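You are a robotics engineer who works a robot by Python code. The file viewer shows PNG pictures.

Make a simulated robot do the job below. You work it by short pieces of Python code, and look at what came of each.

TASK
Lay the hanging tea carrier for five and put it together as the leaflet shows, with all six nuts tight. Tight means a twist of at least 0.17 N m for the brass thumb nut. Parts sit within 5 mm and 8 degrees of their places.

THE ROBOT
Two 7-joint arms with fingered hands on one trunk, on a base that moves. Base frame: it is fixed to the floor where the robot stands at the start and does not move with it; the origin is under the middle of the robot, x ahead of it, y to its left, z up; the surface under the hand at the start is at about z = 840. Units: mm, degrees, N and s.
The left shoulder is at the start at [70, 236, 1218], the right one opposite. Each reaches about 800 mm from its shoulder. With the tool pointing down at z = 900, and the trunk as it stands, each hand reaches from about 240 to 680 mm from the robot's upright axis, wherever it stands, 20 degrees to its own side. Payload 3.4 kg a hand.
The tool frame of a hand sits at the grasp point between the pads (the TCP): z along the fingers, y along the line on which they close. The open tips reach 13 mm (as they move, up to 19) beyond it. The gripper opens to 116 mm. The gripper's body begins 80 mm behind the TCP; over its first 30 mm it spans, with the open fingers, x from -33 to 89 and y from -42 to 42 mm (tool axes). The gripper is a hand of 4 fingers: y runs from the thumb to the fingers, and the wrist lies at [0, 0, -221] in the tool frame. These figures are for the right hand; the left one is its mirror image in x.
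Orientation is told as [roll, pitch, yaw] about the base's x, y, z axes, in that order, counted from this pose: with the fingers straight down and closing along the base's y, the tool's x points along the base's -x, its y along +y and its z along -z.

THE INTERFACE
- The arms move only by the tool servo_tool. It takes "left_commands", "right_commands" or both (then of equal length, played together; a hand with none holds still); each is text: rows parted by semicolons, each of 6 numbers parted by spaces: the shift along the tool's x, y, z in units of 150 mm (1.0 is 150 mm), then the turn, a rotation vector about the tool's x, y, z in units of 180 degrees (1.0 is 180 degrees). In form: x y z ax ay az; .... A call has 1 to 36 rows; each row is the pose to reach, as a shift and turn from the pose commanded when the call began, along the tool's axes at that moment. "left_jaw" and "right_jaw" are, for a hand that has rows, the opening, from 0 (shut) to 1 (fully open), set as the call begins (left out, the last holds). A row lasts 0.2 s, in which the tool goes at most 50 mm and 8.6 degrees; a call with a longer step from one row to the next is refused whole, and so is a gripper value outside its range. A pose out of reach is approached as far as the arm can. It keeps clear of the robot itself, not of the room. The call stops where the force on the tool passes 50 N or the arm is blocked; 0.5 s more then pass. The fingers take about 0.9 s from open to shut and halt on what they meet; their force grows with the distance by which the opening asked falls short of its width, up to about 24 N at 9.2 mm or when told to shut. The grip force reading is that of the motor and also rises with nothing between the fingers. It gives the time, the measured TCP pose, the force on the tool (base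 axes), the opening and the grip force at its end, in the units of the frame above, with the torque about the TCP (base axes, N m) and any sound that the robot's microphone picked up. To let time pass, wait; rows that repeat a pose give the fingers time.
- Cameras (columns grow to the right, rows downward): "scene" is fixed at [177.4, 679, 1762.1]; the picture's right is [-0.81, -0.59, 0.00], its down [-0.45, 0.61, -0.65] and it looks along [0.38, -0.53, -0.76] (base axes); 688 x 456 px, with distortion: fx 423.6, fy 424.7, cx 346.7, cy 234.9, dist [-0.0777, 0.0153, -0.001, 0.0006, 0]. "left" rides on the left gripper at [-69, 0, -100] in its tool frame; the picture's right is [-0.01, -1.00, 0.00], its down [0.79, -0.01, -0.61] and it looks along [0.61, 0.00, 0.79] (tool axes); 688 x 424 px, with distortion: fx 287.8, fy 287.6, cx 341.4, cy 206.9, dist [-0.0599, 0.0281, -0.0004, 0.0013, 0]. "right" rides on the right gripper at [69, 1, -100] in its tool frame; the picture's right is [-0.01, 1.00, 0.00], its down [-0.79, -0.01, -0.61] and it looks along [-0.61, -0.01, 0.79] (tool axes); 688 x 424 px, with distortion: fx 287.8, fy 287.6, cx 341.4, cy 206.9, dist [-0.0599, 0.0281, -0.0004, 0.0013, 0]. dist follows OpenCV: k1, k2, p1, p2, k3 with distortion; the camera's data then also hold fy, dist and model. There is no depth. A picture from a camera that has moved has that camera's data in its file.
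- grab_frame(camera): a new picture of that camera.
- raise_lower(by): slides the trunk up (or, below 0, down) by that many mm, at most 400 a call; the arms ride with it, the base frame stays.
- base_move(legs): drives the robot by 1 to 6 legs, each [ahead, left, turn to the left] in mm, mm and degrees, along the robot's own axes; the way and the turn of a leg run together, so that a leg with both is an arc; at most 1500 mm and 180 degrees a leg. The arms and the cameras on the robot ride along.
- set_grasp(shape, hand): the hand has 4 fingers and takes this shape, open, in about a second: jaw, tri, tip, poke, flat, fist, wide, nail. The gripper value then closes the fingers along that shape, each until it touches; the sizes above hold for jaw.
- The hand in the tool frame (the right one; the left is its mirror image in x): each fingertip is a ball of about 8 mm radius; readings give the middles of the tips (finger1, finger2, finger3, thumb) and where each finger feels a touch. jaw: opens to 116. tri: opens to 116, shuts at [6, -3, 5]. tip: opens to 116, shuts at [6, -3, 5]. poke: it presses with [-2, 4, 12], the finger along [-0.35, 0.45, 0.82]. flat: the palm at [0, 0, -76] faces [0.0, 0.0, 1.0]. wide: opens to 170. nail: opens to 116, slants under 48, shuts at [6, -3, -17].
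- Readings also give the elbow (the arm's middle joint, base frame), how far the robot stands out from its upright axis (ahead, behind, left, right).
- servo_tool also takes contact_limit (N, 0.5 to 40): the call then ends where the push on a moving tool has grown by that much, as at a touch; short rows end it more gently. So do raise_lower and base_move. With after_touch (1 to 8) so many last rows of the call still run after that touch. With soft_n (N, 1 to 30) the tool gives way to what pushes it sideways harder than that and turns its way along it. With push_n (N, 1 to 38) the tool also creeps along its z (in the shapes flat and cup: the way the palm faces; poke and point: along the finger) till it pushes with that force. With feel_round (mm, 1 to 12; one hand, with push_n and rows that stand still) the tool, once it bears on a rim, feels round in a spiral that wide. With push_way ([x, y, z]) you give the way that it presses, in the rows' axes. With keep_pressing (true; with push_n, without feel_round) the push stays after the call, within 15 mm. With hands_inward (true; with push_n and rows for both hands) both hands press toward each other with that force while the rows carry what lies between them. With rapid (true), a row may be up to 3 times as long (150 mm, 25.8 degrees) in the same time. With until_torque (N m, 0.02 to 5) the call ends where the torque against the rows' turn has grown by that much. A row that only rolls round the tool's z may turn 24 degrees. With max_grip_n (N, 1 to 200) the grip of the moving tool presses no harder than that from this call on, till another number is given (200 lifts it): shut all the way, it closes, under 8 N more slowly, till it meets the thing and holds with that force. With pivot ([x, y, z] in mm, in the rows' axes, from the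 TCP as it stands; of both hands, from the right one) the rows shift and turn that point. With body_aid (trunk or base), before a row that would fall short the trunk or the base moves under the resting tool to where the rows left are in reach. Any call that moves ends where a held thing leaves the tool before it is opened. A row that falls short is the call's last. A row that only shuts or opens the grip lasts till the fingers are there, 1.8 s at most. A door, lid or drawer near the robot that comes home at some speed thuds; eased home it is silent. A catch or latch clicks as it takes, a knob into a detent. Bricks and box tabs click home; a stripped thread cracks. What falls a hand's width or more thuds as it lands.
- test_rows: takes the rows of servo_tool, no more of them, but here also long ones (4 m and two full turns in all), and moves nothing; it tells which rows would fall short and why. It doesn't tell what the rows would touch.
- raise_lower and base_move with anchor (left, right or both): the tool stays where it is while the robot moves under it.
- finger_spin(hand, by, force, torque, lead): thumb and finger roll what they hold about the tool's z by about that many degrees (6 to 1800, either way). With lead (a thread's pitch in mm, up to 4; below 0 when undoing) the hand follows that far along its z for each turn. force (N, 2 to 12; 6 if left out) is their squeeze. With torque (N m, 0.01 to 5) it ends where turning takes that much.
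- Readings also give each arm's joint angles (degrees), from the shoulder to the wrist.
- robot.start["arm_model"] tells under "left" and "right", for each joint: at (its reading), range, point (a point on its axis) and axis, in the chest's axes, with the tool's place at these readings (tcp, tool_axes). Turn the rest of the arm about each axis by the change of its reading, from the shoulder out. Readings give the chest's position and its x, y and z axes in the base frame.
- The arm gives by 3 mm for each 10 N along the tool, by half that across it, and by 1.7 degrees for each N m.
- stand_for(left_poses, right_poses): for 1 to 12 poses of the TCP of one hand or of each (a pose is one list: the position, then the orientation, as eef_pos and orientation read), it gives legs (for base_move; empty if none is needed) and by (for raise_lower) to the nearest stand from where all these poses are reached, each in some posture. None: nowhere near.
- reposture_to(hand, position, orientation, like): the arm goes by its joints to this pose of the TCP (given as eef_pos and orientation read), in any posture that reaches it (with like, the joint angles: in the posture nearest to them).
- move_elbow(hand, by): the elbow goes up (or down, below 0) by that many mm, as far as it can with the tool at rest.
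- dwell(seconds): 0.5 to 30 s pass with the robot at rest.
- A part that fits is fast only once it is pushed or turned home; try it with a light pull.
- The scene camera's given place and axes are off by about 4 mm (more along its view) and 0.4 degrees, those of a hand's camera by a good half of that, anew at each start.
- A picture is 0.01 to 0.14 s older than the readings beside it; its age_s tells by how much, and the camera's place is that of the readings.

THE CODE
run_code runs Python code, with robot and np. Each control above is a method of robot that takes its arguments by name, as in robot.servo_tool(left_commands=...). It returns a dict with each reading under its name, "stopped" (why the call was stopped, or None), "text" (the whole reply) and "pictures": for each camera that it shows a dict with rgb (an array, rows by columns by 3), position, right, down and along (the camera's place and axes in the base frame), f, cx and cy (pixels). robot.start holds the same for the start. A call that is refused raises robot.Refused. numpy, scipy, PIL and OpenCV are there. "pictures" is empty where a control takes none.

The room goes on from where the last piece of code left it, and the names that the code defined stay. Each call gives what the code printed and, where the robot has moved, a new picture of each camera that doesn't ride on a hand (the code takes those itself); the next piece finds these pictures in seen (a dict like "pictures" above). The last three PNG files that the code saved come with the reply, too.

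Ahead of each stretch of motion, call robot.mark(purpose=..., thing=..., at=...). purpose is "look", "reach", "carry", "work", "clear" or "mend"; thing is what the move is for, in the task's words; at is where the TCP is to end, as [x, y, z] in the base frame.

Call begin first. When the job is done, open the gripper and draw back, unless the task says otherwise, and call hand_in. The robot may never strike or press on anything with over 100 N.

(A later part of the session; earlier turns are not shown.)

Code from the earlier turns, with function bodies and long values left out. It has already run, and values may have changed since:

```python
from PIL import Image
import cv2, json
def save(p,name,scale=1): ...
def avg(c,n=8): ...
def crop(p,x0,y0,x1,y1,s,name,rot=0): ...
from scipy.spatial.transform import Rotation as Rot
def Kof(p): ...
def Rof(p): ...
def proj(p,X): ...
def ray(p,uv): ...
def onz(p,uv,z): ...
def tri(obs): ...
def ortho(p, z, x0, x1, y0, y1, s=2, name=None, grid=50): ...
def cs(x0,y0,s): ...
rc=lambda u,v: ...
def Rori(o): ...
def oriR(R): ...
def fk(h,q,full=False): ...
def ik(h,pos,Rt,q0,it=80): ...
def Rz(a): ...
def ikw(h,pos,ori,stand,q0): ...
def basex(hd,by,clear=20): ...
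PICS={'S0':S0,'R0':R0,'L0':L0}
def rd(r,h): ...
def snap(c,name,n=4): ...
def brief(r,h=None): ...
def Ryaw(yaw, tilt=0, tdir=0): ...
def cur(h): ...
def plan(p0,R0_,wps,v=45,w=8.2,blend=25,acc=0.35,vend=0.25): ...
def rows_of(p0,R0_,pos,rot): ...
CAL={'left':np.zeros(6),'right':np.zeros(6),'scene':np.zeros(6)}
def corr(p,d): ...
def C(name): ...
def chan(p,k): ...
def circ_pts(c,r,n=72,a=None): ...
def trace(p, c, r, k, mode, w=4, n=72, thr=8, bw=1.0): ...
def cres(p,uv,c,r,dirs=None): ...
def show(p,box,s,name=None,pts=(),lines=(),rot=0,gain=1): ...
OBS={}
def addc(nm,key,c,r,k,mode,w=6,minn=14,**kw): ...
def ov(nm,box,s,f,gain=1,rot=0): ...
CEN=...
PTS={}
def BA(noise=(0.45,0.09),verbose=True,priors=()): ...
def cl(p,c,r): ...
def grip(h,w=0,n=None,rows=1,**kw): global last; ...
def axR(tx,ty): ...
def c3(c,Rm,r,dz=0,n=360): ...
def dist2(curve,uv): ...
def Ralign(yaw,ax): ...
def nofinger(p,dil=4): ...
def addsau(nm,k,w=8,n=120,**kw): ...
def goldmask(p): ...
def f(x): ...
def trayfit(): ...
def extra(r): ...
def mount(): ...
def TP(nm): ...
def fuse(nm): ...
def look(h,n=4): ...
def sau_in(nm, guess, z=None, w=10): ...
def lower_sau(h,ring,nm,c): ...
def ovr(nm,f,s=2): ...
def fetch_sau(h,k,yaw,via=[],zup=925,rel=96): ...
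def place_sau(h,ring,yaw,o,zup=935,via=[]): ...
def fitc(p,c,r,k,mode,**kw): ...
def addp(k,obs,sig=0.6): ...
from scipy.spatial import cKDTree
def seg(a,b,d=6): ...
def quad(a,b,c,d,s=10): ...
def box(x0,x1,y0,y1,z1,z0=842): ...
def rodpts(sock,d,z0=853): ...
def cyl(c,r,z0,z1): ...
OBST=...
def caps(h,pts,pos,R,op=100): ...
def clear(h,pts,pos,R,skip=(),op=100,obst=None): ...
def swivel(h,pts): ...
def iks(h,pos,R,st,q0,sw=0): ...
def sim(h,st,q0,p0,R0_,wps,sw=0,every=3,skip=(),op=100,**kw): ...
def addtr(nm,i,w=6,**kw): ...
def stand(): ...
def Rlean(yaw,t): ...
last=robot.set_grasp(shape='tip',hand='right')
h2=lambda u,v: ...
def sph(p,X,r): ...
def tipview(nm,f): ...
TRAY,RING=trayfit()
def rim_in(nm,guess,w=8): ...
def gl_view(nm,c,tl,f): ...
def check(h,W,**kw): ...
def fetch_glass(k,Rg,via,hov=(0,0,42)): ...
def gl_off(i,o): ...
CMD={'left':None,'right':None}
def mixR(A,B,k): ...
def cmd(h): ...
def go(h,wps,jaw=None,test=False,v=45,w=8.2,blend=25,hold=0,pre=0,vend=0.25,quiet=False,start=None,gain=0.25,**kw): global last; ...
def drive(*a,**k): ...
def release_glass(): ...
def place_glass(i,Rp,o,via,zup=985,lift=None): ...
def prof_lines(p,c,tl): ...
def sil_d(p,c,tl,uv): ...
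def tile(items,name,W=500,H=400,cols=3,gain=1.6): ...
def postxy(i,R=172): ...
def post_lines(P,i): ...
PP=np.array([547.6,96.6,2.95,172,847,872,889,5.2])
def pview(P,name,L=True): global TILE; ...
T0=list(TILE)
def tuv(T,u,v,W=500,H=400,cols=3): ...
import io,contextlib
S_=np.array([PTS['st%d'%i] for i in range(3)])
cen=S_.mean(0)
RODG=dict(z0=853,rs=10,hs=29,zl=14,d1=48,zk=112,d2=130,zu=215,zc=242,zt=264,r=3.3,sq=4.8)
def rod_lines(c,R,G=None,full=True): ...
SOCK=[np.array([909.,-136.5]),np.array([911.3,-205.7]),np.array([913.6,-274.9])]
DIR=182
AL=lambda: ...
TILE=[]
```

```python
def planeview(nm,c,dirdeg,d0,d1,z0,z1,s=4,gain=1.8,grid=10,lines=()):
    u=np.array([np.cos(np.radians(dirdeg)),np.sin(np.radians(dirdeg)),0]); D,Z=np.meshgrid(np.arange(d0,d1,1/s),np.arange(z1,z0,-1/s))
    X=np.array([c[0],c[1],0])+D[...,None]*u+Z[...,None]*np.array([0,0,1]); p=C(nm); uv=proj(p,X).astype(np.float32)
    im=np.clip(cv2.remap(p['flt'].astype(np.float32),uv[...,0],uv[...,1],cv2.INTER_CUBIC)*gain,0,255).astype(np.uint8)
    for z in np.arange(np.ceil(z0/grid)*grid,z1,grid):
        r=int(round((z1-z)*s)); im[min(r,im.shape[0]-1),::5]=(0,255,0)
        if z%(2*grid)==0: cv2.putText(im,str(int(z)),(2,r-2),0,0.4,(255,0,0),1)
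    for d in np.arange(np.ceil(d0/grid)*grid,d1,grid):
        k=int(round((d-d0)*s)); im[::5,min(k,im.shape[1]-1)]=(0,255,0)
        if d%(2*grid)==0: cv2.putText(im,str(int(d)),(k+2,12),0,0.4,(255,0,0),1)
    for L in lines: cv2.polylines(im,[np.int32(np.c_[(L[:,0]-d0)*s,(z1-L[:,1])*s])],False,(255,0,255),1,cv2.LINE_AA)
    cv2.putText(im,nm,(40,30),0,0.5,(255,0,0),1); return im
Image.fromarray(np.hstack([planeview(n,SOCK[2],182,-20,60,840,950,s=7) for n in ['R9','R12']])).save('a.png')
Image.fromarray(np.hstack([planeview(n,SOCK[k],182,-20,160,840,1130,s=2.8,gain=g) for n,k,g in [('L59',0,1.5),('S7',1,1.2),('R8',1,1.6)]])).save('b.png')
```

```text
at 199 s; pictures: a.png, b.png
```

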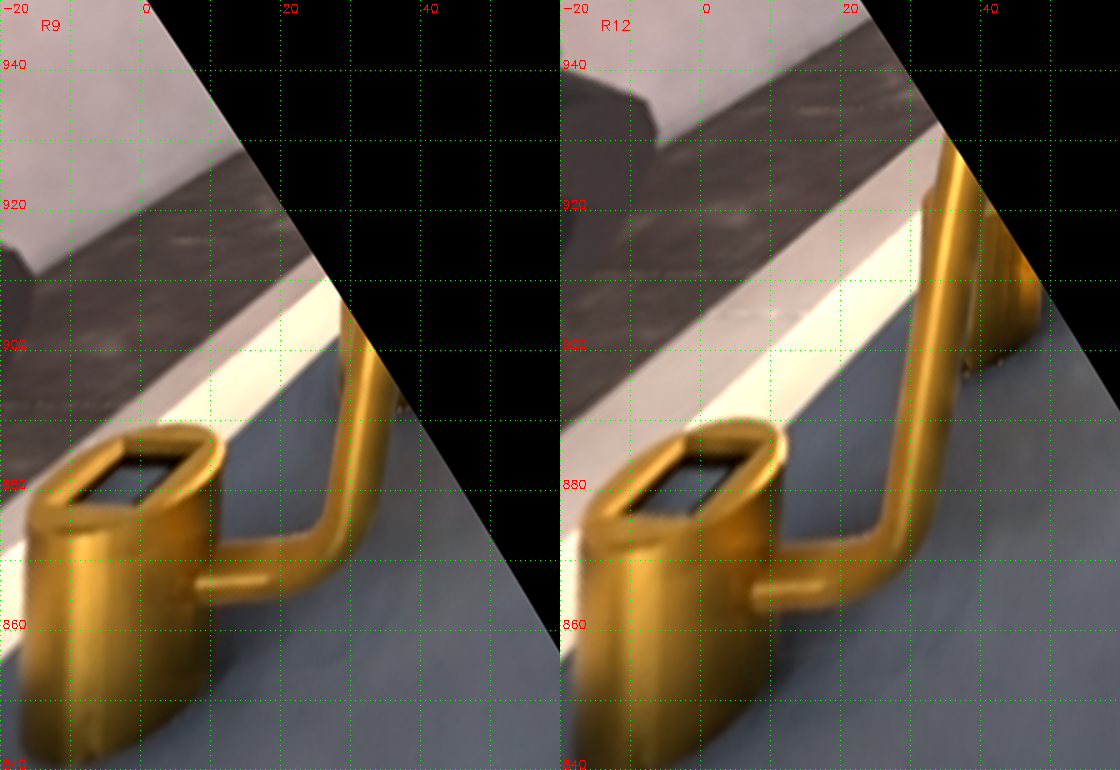

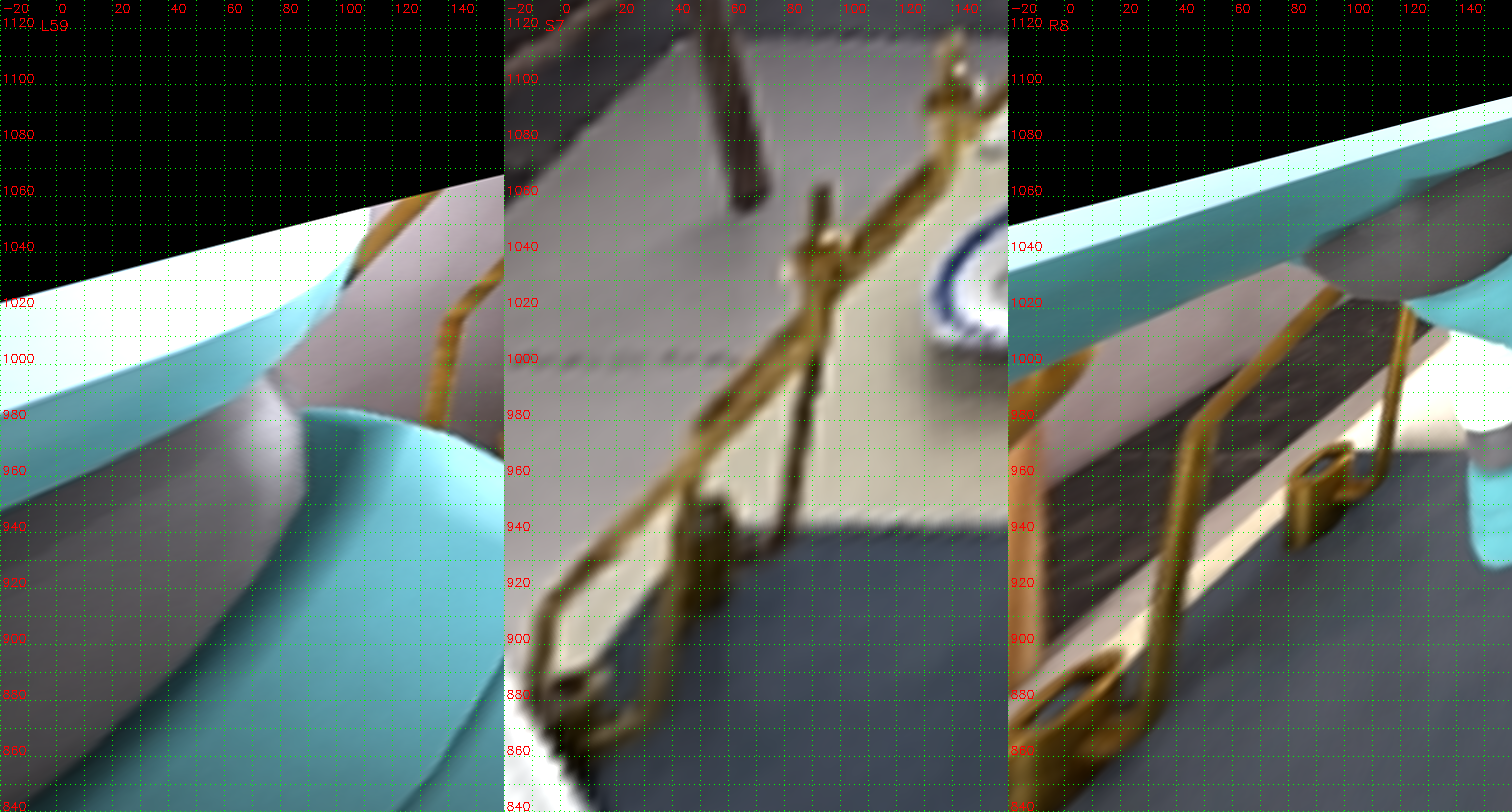

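```python
RK=np.array([[10,0,15],[27,0,15],[29,0,19],[44,0,123],[130,0,218],[130,0,267.]])
def rodcloud(c,R): 
    k=RK; return np.array(c)+np.vstack([seg(a,b,4) for a,b in zip(k[:-1],k[1:])]+[cyl((0,0),8,0,29),circ_pts((130,0,245),6,10)])@R.T
def Rrod(d,lean=0): return Rz(d)@Rot.from_euler('y',lean,degrees=True).as_matrix()
SOCK=[np.array([910.5,-136.7]),np.array([912.8,-205.9]),np.array([915.1,-275.1])]
for i in range(3): OBST['rod%d'%(i+1)]=rodcloud((*SOCK[i],853),Rrod(182,2))
OBST['g5']=cyl(CEN['t4'],28,850,936)
TRAY[:2]=(548.3,95.9)
def knee(c,R): return np.array(c)+R@np.array([43.4,0,119])
stR=(112,-200,65,1320)
def simrod(h,st,q0,p0,R0_,wps,rel,every=3,skip=(),**kw):
    pos,rot=plan(np.array(p0,float),R0_,wps,**kw); q=q0
    for i,(p,R) in enumerate(zip(pos,rot)):
        q,e,pts=iks(h,p,R,st,q,0); X=p+rel@R.T
        dm=min((int(cKDTree(O).query(X)[0].min()-6),k) for k,O in OBST.items() if k not in skip)
        own=clear(h,pts,p,R,op=6,obst={'own':X[X[:,2]>p[2]+25]})[0]
        if i%every==0 or i==len(pos)-1 or e>2: print(i,p.round(),round(oriR(R)[2]),q.round(),'e',round(e,1),clear(h,pts,p,R,skip,6)[:2],'rod',dm,own)
    return q
Rg=Ryaw(182); g=knee((*SOCK[2],853),Rrod(182,2))-Rg@[-19,0,5]; print(g)
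q=sim('right',stR,last['right_joint angles'],(465,81,1120),Ryaw(76.5),[((690,-130,1150),Ryaw(135)),((850,-270,1150),Rg),(g+[8,0,110],Rg),(g+[8,0,40],Rg),(g,Rg)],op=34)
rel=(OBST['rod3']-g)@Rg
Rp=Ryaw(302.9); t=knee((*postxy(1),847),Rrod(302.9,2))-Rp@[-19,0,5]; print(t)
q=simrod('right',stR,q,g,Rg,[(g+[0,0,160],Rg),((700,-265,1140),Ryaw(195)),((610,-50,1110),Ryaw(245)),((t[0]+20,t[1]-30,1090),Rp),(t+[0,0,55],Rp),(t,Rp)],rel,skip=('rod3',))
```

```text
[ 886.59 -276.1   975.41]
0 [ 475.   71. 1121.] 79 [ 94.  62. -90. 122. -87.  92. 136.] e 0.0 sw 0 [ 627. -193. 1331.] [(171, 'g3', 'dist'), (172, 'g1', 'dist')]
3 [ 556.   -4. 1132.] 100 [102.  84. -96. 127. -85.  94.  98.] e 0.3 sw -1 [ 623. -301. 1329.] [(182, 'g1', 'dist'), (183, 'g2', 'dist')]
6 [ 646.  -88. 1144.] 123 [ 74. 105. -68. 123. -83.  94.  51.] e 0.0 sw 1 [ 586. -386. 1342.] [(100, 'rod1', 'dist'), (147, 'rod2', 'dist')]
9 [ 730. -165. 1150.] 147 [ 79. 113. -73. 109. -84.  95.   5.] e 0.0 sw 0 [ 562. -418. 1343.] [(25, 'rod1', 'dist'), (44, 'rod2', 'dist')]
12 [ 809. -234. 1150.] 170 [ 79. 112. -75.  88. -86.  95. -38.] e 0.0 sw 0 [ 565. -414. 1342.] [(27, 'rod2', 'dist'), (30, 'rod3', 'dist')]
15 [ 888. -275. 1093.] -178 [ 92. 100. -93.  58. -90.  89. -69.] e 0.0 sw 0 [ 598. -368. 1318.] [(75, 'rod3', 'dist'), (82, 'rod2', 'dist')]
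18 [ 889. -276.  986.] -178 [ 129.   97. -147.   51.  -82.   73.  -72.] e 0.1 sw 14 [ 605. -351. 1291.] [(16, 'rod3', 'dist'), (30, 'rod2', 'dist')]
19 [ 887. -276.  975.] -178 [ 124.   95. -147.   51.  -77.   70.  -72.] e 0.2 sw 20 [ 606. -348. 1295.] [(16, 'rod3', 'dist'), (23, 'rod2', 'prox')]
[470.26 216.29 969.41]
0 [ 887. -276.  991.] -178 [ 132.   99. -145.   53.  -87.   76.  -71.] e 0.0 [(35, 'rod2', 'prox'), (90, 'rod1', 'prox')] rod (47, 'rod2') (30, 'own', 'dist')
3 [ 887. -276. 1109.] -178 [ 86. 100. -85.  58. -90.  91. -69.] e 0.0 [(88, 'rod2', 'prox'), (123, 'rod1', 'prox')] rod (70, 'rod2') (30, 'own', 'dist')
6 [ 773. -269. 1138.] -170 [ 84. 122. -80.  99. -86.  94. -58.] e 0.1 [(40, 'rod2', 'dist'), (91, 'rod1', 'prox')] rod (40, 'rod2') (30, 'own', 'dist')
9 [ 679. -215. 1133.] -153 [ 85. 128. -81. 123. -85.  93. -56.] e 0.0 [(64, 'rod2', 'dist'), (89, 'rod1', 'dist')] rod (63, 'rod2') (30, 'own', 'dist')
12 [ 636. -111. 1119.] -129 [ 84. 110. -81. 128. -86.  91. -58.] e 0.0 [(88, 'rod1', 'prox'), (121, 'rod2', 'prox')] rod (117, 'g2') (30, 'own', 'dist')
15 [ 590.  -10. 1107.] -105 [ 83.  87. -81. 123. -89.  92. -64.] e 0.0 [(157, 'g2', 'dist'), (159, 'g1', 'dist')] rod (42, 'g2') (30, 'own', 'dist')
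18 [ 540.   88. 1098.] -81 [ 89.  64. -89. 111. -90.  90. -76.] e 0.0 [(150, 'g1', 'dist'), (153, 'g2', 'dist')] rod (42, 'g5') (30, 'own', 'dist')
21 [ 489.  187. 1084.] -58 [ 88.  41. -90.  92. -92.  89. -97.] e 0.0 [(133, 'g5', 'dist'), (142, 'g3', 'dist')] rod (25, 'g5') (30, 'own', 'dist')
24 [470. 216. 980.] -57 [ 79.  31. -95.  79. -98.  78. -99.] e 0.0 [(32, 'g5', 'dist'), (76, 'g3', 'dist')] rod (16, 'g5') (30, 'own', 'dist')
25 [470. 216. 969.] -57 [ 76.  31. -93.  78. -99.  78. -99.] e 0.2 [(22, 'g5', 'dist'), (71, 'g3', 'dist')] rod (14, 'g5') (30, 'own', 'dist')
at 199 s; pictures: none, as the robot has not moved
```

```python
robot.mark(purpose='reach',thing='first carrier arm',at=[886,-276,975])
last=robot.raise_lower(by=100); CMD['left']=CMD['right']=None; brief(last)
drive(108,-190,65)
rI=look('right',8); save(PICS[rI],'a.png',2); print(rI)
```

```text
t 200.6 stopped None base [81.3, 263.5, -57.5] chest z 1319.9
left [488.7, 107.3, 1151.2] [0.2, 0.0, -174.8] F [0.0, 0.1, -0.5] T [0.01, -0.04, 0.01] w 62.5 g 0.1 q [55.9, 72.4, -42.2, 134.0, 93.0, -107.3, 30.5]
right [130.9, -187.8, 1118.1] [0.3, 0.0, -45.9] F [0.2, -0.8, -0.2] T [0.0, -0.01, 0.02] w 87.8 g 0.0 q [94.1, 59.2, -90.5, 121.2, -86.6, 91.3, 140.5]
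leg [  -3.68 -553.91] 122.5
t 206.1 stopped None base [113.1, -168.9, 66.7] chest z 1319.0
left [11.5, 252.4, 1151.5] [0.2, 0.1, -50.8] F [0.2, 1.3, -0.9] T [0.01, -0.02, 0.01] w 62.5 g 0.0 q [55.9, 72.4, -42.1, 134.0, 93.1, -107.4, 30.5]
right [459.3, 120.4, 1118.9] [0.2, -0.1, 78.2] F [-0.2, 0.7, 0.8] T [-0.03, 0.02, 0.0] w 87.8 g 0.0 q [94.2, 59.1, -90.4, 121.3, -86.5, 91.4, 140.6]
  >> cut short: leg 1
R16
at 206 s; pictures: scene, a.png
```

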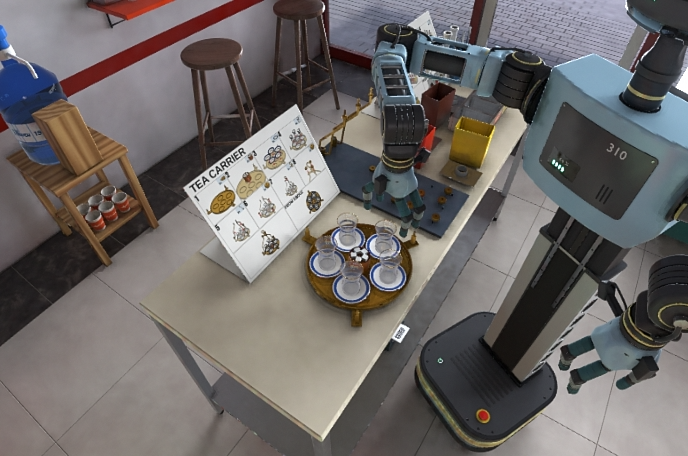

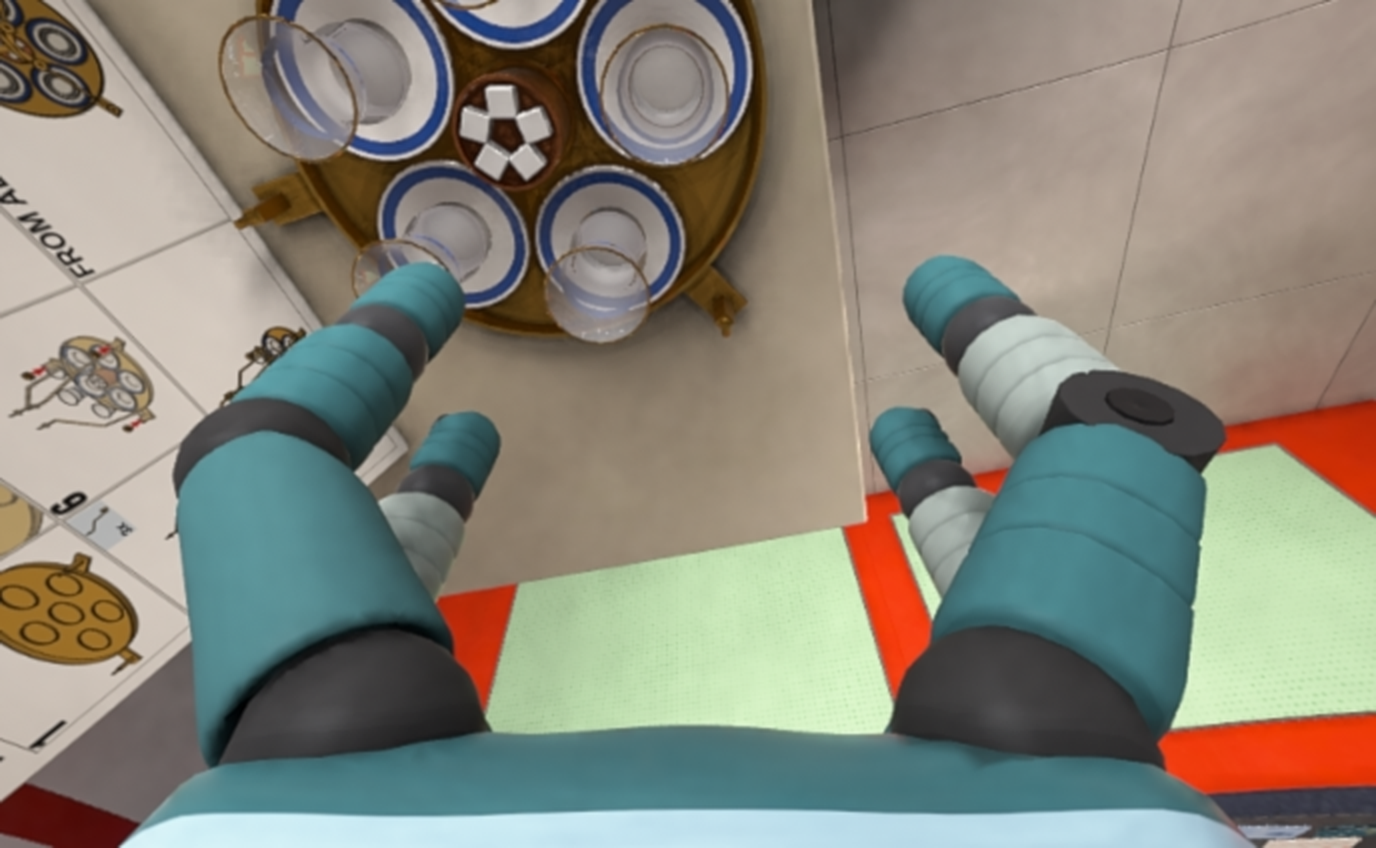

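```python
print(stand())
s=look('scene'); print(s)
show(s, None, 2, 'scene_now.png') if False else None
```

```text
(113.1, -168.9, 66.7, 1319.0)
S11
at 206 s; pictures: none, as the robot has not moved
```

```python
print(RK, SOCK, list(OBST.keys()))
p=C('S11')
show(p,(0,0,688,456),2.4,'scene_now.png')
r=look('right'); print(r)
show(C(r),(0,0,688,424),2.2,'r_now.png')
```

```text
[[ 10.   0.  15.]
 [ 27.   0.  15.]
 [ 29.   0.  19.]
 [ 44.   0. 123.]
 [130.   0. 218.]
 [130.   0. 267.]] [array([ 910.5, -136.7]), array([ 912.8, -205.9]), array([ 915.1, -275.1])] ['leaf1', 'leaf1s', 'leaf2', 'leaf2s', 'red', 'brown', 'yellow', 'rod1', 'rod2', 'rod3', 'hub', 'g1', 'g2', 'g3', 'g4', 'g5', 'pot']
R17
at 206 s; pictures: scene_now.png, r_now.png
```

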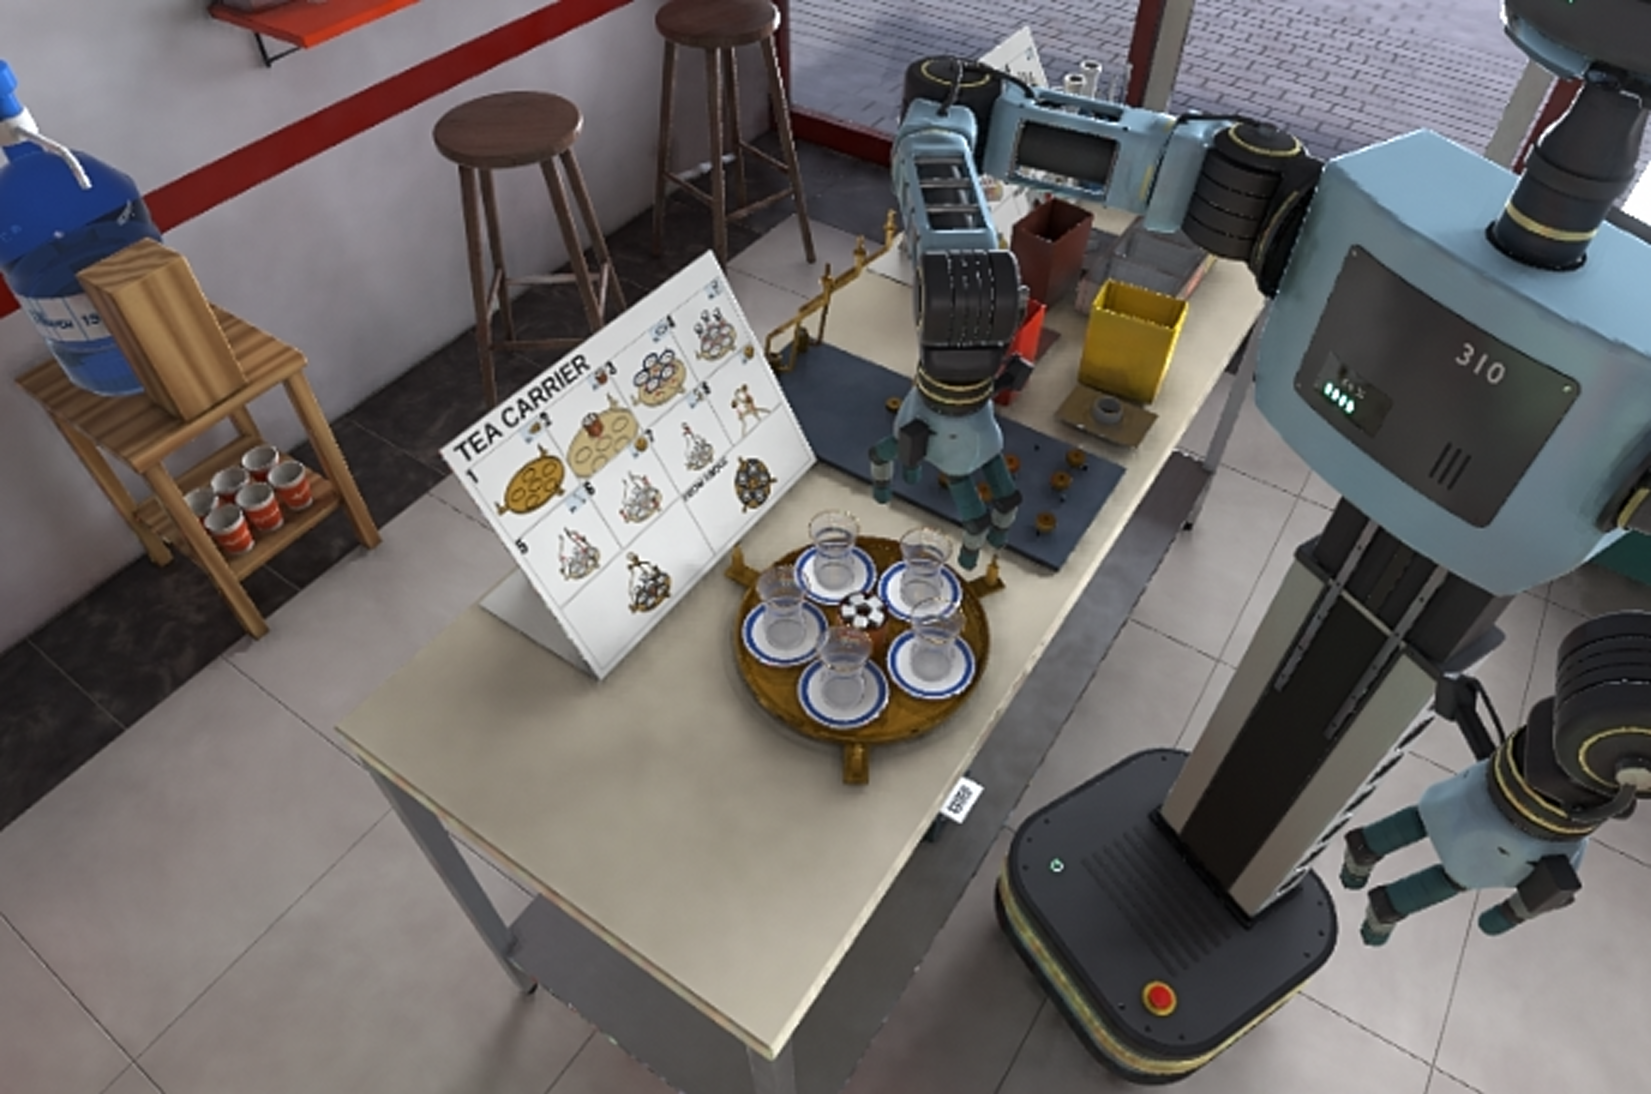

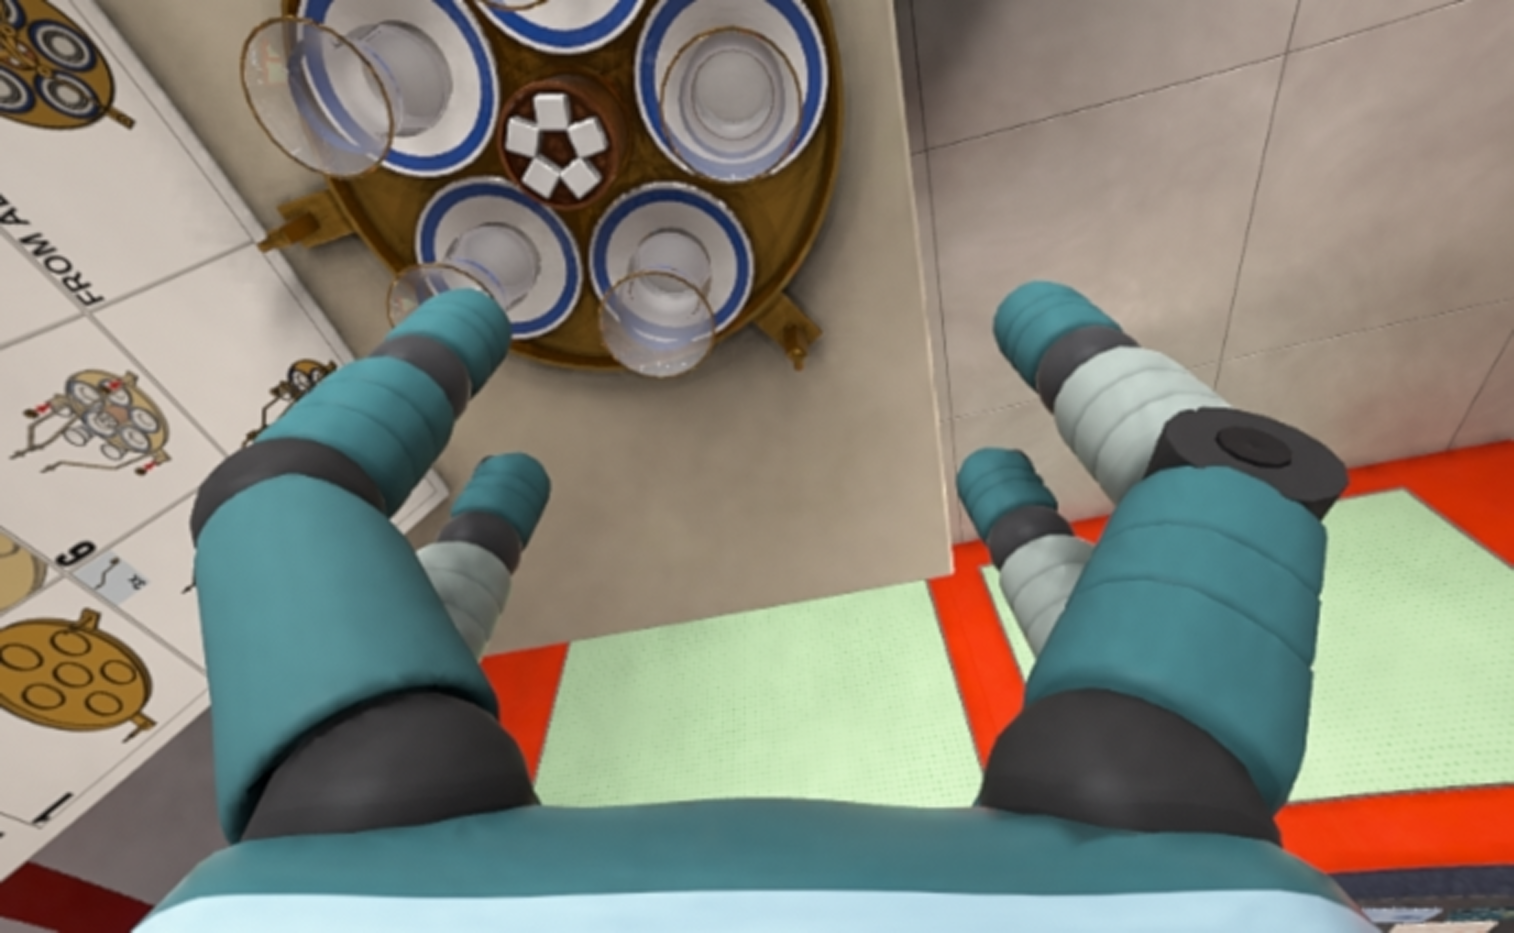

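```python
for k,p in PICS.items():
    pp=C(k); u=proj(pp,[[880,-205,975]])[0]
    if 0<u[0]<688 and 0<u[1]<424: print(k,pp['position'].round(),u.round(),round(np.linalg.norm(pp['position']-[880,-205,975])))
import os; print(sorted(os.listdir('.'))[-200:])
```

```text
S0 [ 176.  682. 1759.] [328. 128.] 1377
R0 [ 452. -159. 1287.] [317. 294.] 532
R1 [ 535. -158. 1285.] [313. 263.] 466
S1 [ 176.  682. 1759.] [328. 128.] 1377
S2 [ 176.  682. 1759.] [328. 128.] 1377
S4 [ 176.  682. 1759.] [328. 128.] 1377
R4 [ 534. -158. 1286.] [313. 263.] 468
S5 [ 176.  682. 1759.] [328. 128.] 1377
S6 [ 176.  682. 1759.] [328. 128.] 1377
R5 [ 533. -159. 1286.] [314. 263.] 468
S7 [ 176.  682. 1759.] [328. 128.] 1377
S8 [ 176.  682. 1759.] [328. 128.] 1377
S9 [ 176.  682. 1759.] [328. 128.] 1377
R8 [ 635. -360. 1137.] [404. 326.] 332
S10 [ 176.  682. 1759.] [328. 128.] 1377
L59 [ 421.  102. 1154.] [ 96. 371.] 581
S11 [ 176.  682. 1759.] [328. 128.] 1377
['.link', '.mark', '.new', '.shown', 'a.png', 'b.png', 'c.png', 'left0.png', 'now.json', 'pics', 'printed.txt', 'r_now.png', 'right0.png', 'scene0.png', 'scene_now.png', 'state.pkl']
at 206 s; pictures: none, as the robot has not moved
```

```python
show(C('R8'),(0,0,688,424),2.4,'a.png',rot=1,gain=1.3)
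show(C('R5'),(150,120,480,340),5,'b.png',rot=1,gain=1.3)
# leaflet from best picture
c=np.array([(742,317,845),(758,-103,845),(903,-97,1105),(892,321,1103)],float)
best=[]
for k in PICS:
    u=proj(C(k),c)
    n=((u[:,0]>0)&(u[:,0]<688)&(u[:,1]>0)&(u[:,1]<424)).sum()
    if n>=2: best.append((k,n,round(np.linalg.norm(C(k)['position']-c.mean(0)))))
print(best)
```

```text
[('S0', np.int64(4), 1167), ('R0', np.int64(4), 555), ('R1', np.int64(3), 501), ('S1', np.int64(4), 1167), ('S2', np.int64(4), 1167), ('S4', np.int64(4), 1167), ('R4', np.int64(3), 503), ('S5', np.int64(4), 1167), ('L28', np.int64(2), 428), ('L29', np.int64(2), 430), ('S6', np.int64(4), 1167), ('L30', np.int64(2), 430), ('R5', np.int64(3), 503), ('S7', np.int64(4), 1167), ('S8', np.int64(4), 1167), ('R6', np.int64(3), 461), ('R7', np.int64(3), 460), ('S9', np.int64(4), 1167), ('R15', np.int64(2), 419), ('S10', np.int64(4), 1167), ('L32', np.int64(2), 453), ('L33', np.int64(2), 449), ('L34', np.int64(2), 449), ('L38', np.int64(2), 352), ('L39', np.int64(2), 343), ('L40', np.int64(2), 343), ('L43', np.int64(2), 434), ('L44', np.int64(2), 428), ('L45', np.int64(2), 428), ('L48', np.int64(2), 433), ('L54', np.int64(2), 369), ('L55', np.int64(2), 356), ('L56', np.int64(2), 356), ('L57', np.int64(2), 384), ('L59', np.int64(2), 441), ('S11', np.int64(4), 1167)]
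at 206 s; pictures: a.png, b.png
```

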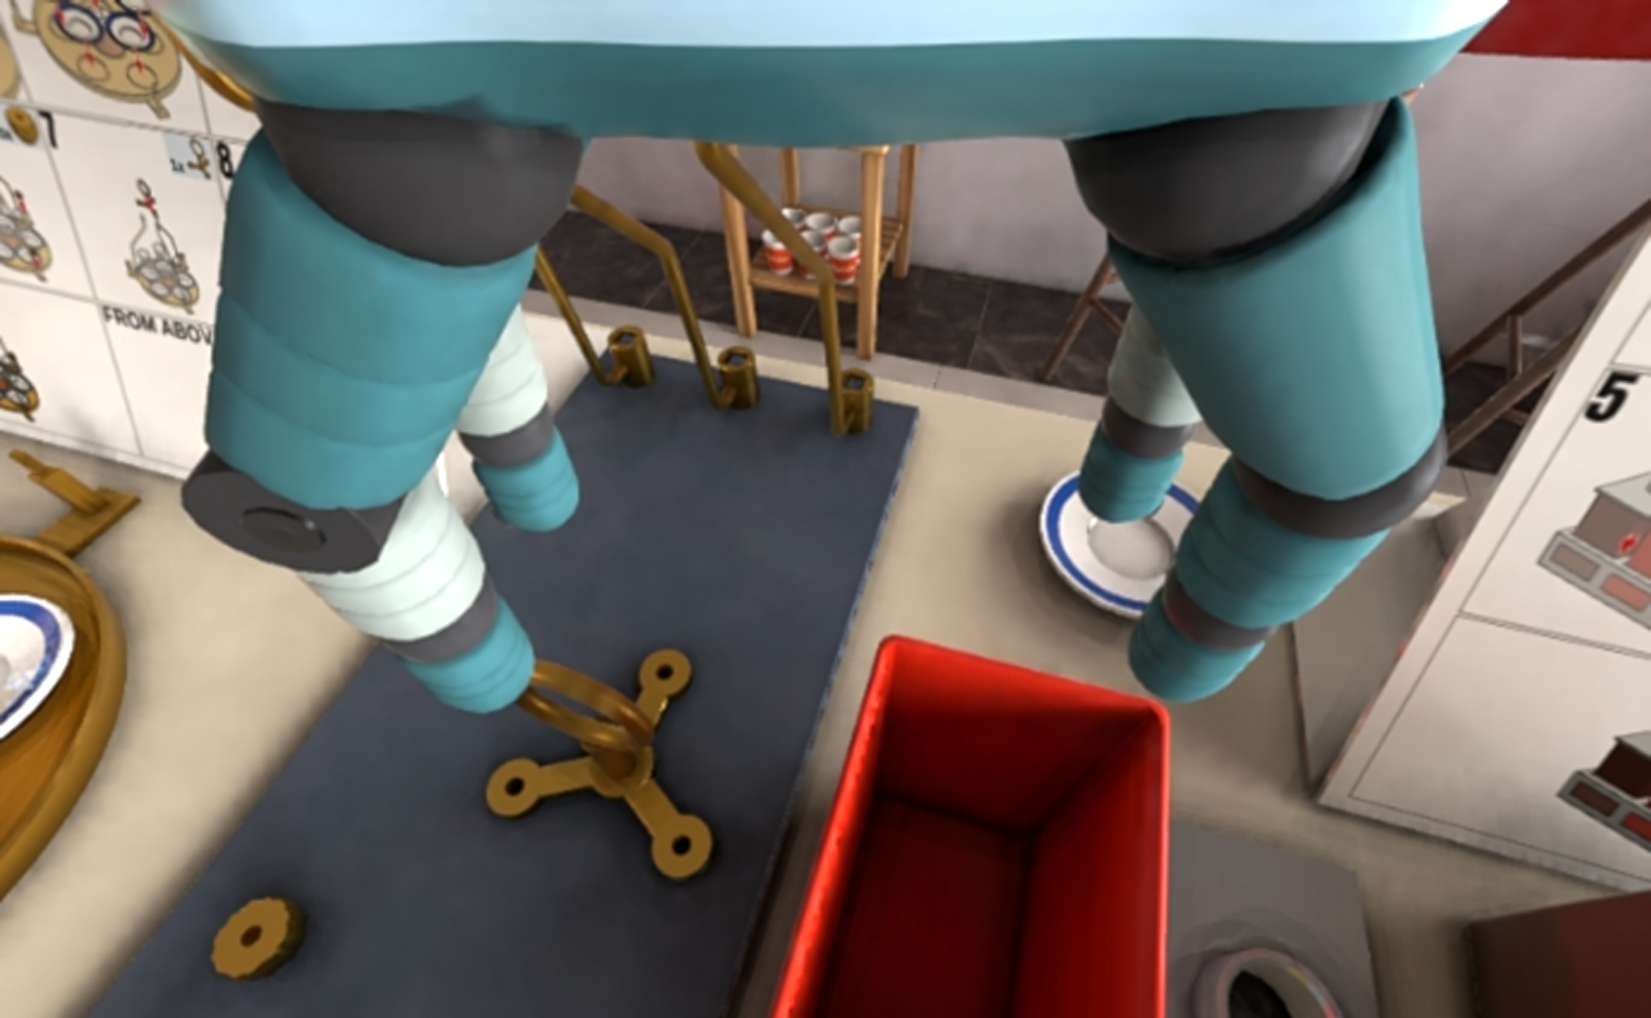

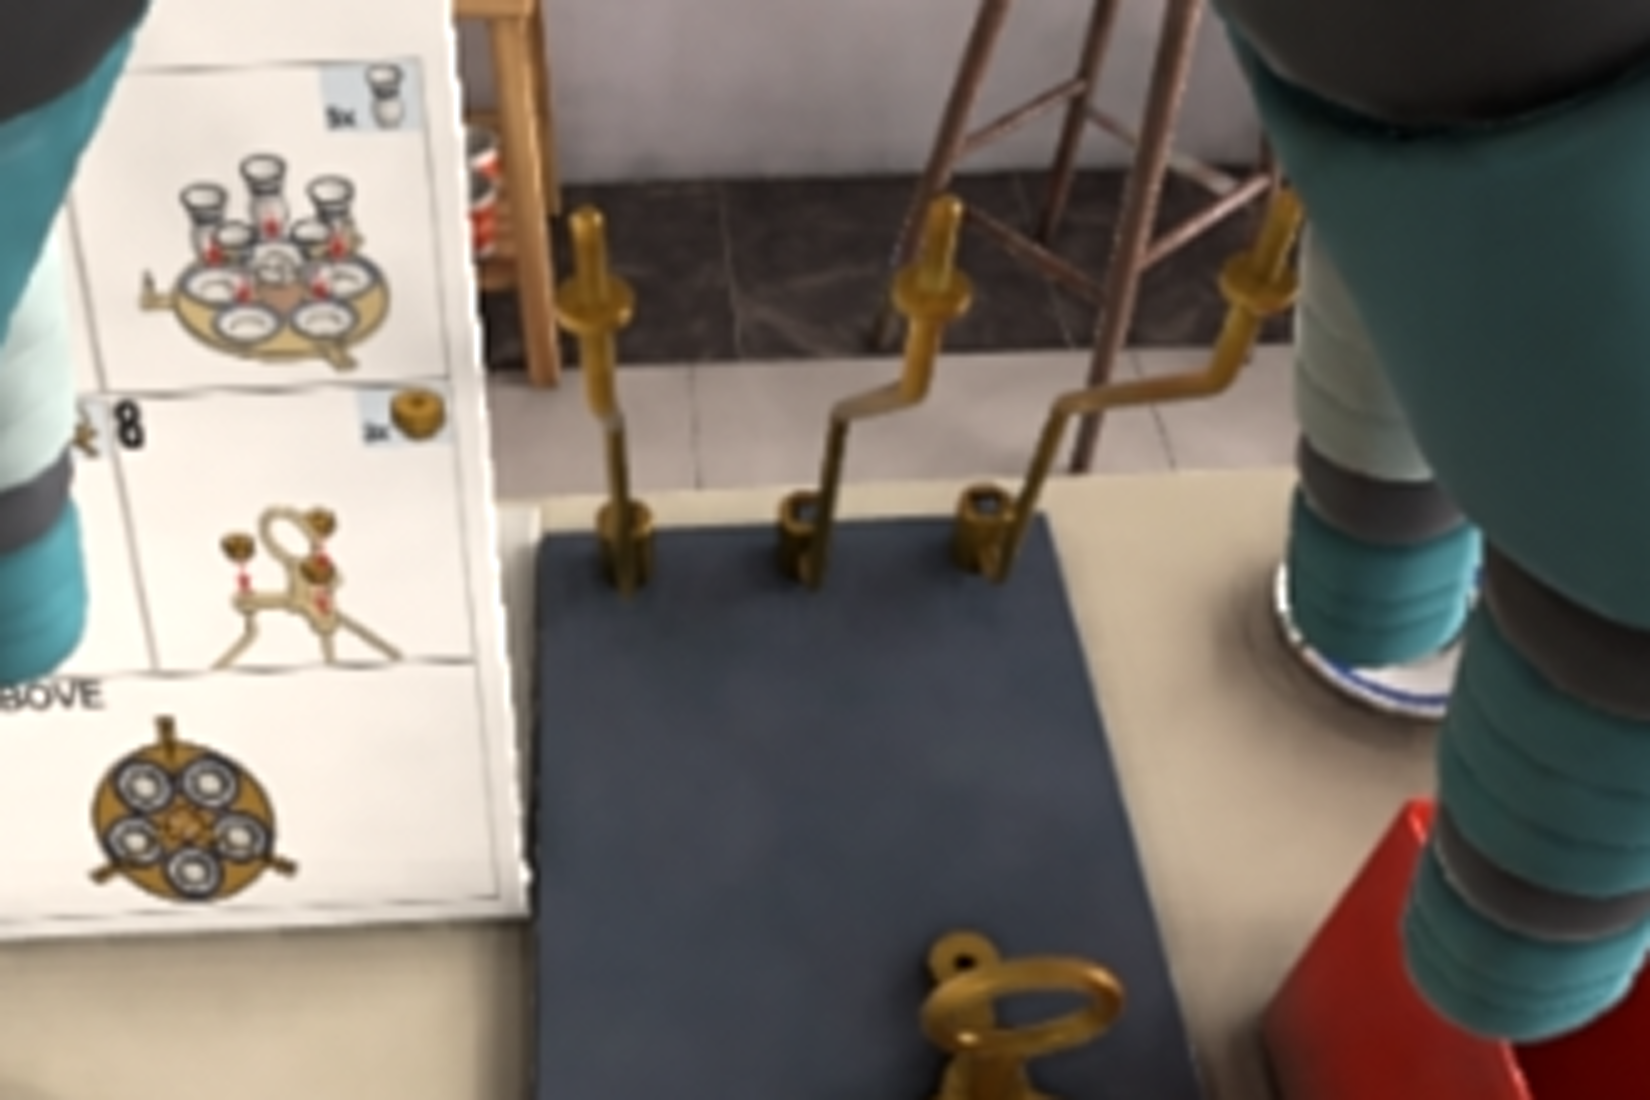

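```python
h='right'
p0,R0_=cur(h); q0=np.array(last['right_joints']) if 'right_joints' in last else None
print([k for k in last.keys()])
print(p0,q0)
W=[((690,-130,1150),Ryaw(135)),((860,-270,1150),Ryaw(180)),((886.6,-276.1,1095),Ryaw(182)),((886.6,-276.1,1020),Ryaw(182))]
```

```text
['stopped', 'text', 'time', 'left_eef_pos', 'left_orientation', 'left_ft_force', 'left_wrist_torque', 'left_grip_width', 'left_finger_force', 'left_shape', 'left_fingertips', 'left_joint angles', 'left_elbow', 'right_eef_pos', 'right_orientation', 'right_ft_force', 'right_wrist_torque', 'right_grip_width', 'right_finger_force', 'right_shape', 'right_fingertips', 'right_joint angles', 'right_elbow', 'trunk travel left (down, up)', 'robot x, y, heading', 'stands out', 'chest position', 'chest axes', 'cut short', 'pictures']
[ 459.3  120.4 1118.9] None
at 206 s; pictures: none, as the robot has not moved
```

```python
q0=np.array(last['right_joint angles'])
q=sim(h,stand(),q0,p0,R0_,W,every=2,op=36)
check(h,W)
q=sim(h,stand(),q,W[-1][0],W[-1][1],[((886.6,-276.1,975.4),None)],every=1,op=36)
```

```text
0 [ 469.  109. 1120.] 81 [ 94.  63. -90. 123. -86.  92. 136.] e 0.0 sw 0 [ 629. -151. 1330.] [(170, 'g3', 'dist'), (172, 'g5', 'dist')]
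2 [ 518.   56. 1127.] 93 [ 95.  78. -90. 129. -86.  94. 115.] e 0.0 sw -1 [ 632. -226. 1327.] [(176, 'g1', 'dist'), (177, 'g3', 'dist')]
4 [ 576.   -6. 1135.] 107 [ 75.  96. -68. 131. -84.  94.  85.] e 0.0 sw -1 [ 610. -308. 1330.] [(184, 'g1', 'dist'), (184, 'g2', 'dist')]
6 [ 633.  -68. 1142.] 121 [ 81. 111. -74. 128. -83.  94.  53.] e 0.0 sw 0 [ 575. -366. 1338.] [(120, 'rod1', 'dist'), (165, 'rod2', 'cam')]
8 [ 691. -130. 1150.] 135 [ 82. 119. -75. 119. -83.  95.  22.] e 0.0 sw 0 [ 547. -397. 1341.] [(50, 'rod1', 'dist'), (94, 'rod2', 'dist')]
10 [ 750. -179. 1150.] 151 [ 82. 121. -77. 106. -85.  95.  -8.] e 0.0 sw -1 [ 543. -401. 1341.] [(26, 'rod2', 'dist'), (30, 'rod1', 'dist')]
12 [ 808. -228. 1150.] 166 [ 82. 118. -77.  88. -87.  96. -38.] e 0.0 sw -1 [ 553. -391. 1339.] [(30, 'rod2', 'dist'), (35, 'rod3', 'dist')]
14 [ 867. -271. 1135.] -180 [ 78. 110. -78.  66. -87.  93. -67.] e 0.1 sw 1 [ 577. -364. 1339.] [(66, 'rod3', 'dist'), (73, 'rod2', 'dist')]
16 [ 887. -276. 1056.] -178 [ 105.  105. -106.   57.  -92.   86.  -74.] e 0.0 sw 0 [ 590. -345. 1300.] [(50, 'rod3', 'dist'), (60, 'rod2', 'dist')]
18 [ 887. -276. 1020.] -178 [ 118.  106. -121.   54.  -94.   83.  -74.] e 0.0 sw 0 [ 591. -340. 1282.] [(29, 'rod3', 'dist'), (42, 'rod2', 'dist')]
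0 [ 887. -276. 1007.] -178 [ 123.  106. -126.   53.  -94.   81.  -75.] e 0.0 sw 0 [ 592. -337. 1276.] [(23, 'rod3', 'dist'), (37, 'rod2', 'dist')]
1 [ 887. -276.  985.] -178 [ 131.  106. -136.   51.  -95.   79.  -76.] e 0.0 sw 0 [ 593. -332. 1266.] [(17, 'rod3', 'dist'), (28, 'rod2', 'dist')]
2 [ 887. -276.  975.] -178 [ 135.  106. -139.   50.  -95.   78.  -76.] e 0.1 sw 0 [ 593. -329. 1262.] [(16, 'rod3', 'dist'), (23, 'rod2', 'prox')]
at 206 s; pictures: scene
```

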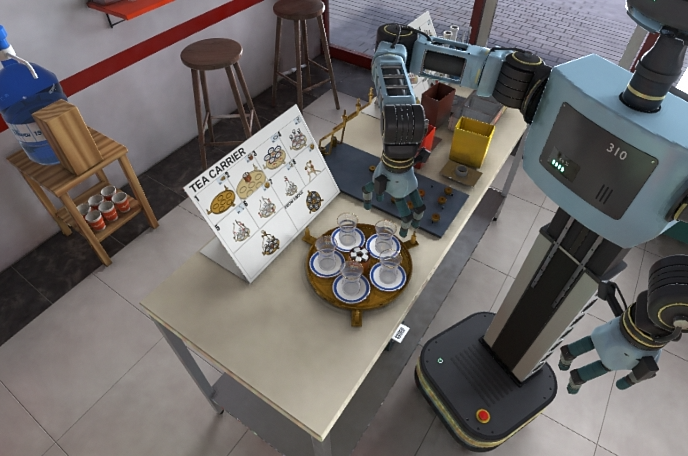

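```python
robot.mark(purpose='reach',thing='first carrier arm',at=[886.6,-276.1,975.4])
last=robot.set_grasp(shape='jaw',hand='right'); brief(last,h)
CMD[h]=None
W=[((690,-130,1165),Ryaw(135)),((856,-268,1165),Ryaw(178)),((886.6,-276.1,1105),Ryaw(182)),((886.6,-276.1,1030),Ryaw(182))]
go(h,W,jaw=36,max_grip_n=200)
nm=look('right'); print(nm, TP(nm)[0], oriR(TP(nm)[1]))
p=C(nm)
L=[proj(p,np.r_[SOCK[i],853.5]+RK@Rrod(182,2).T) for i in range(3)]
show(p,(0,0,688,424),2.4,'a.png',lines=L,gain=1.2)
```

```text
t 207.0 stopped None base [113.0, -168.9, 66.7] chest z 1318.5
right [458.8, 120.3, 1119.1] [0.2, 0.0, 78.0] F [0.2, -0.3, -0.6] T [0.01, 0.04, -0.02] w 113.7 g 0.0 q [94.2, 59.1, -90.4, 121.3, -86.5, 91.4, 140.6]
t 212.1 stopped None base [113.0, -168.9, 66.7] chest z 1318.6
right [888.6, -273.7, 1027.2] [0.1, 0.1, -177.9] F [0.2, 0.1, -0.4] T [0.03, 0.01, 0.05] w 35.9 g 0.0 q [82.9, 102.5, -101.1, 55.4, -78.3, 75.9, -74.3]
  err [ 2.   2.4 -2.8]
R18 [ 888.78 -274.04 1027.22] [   0.09    0.13 -177.87]
at 212 s; pictures: scene, a.png
```

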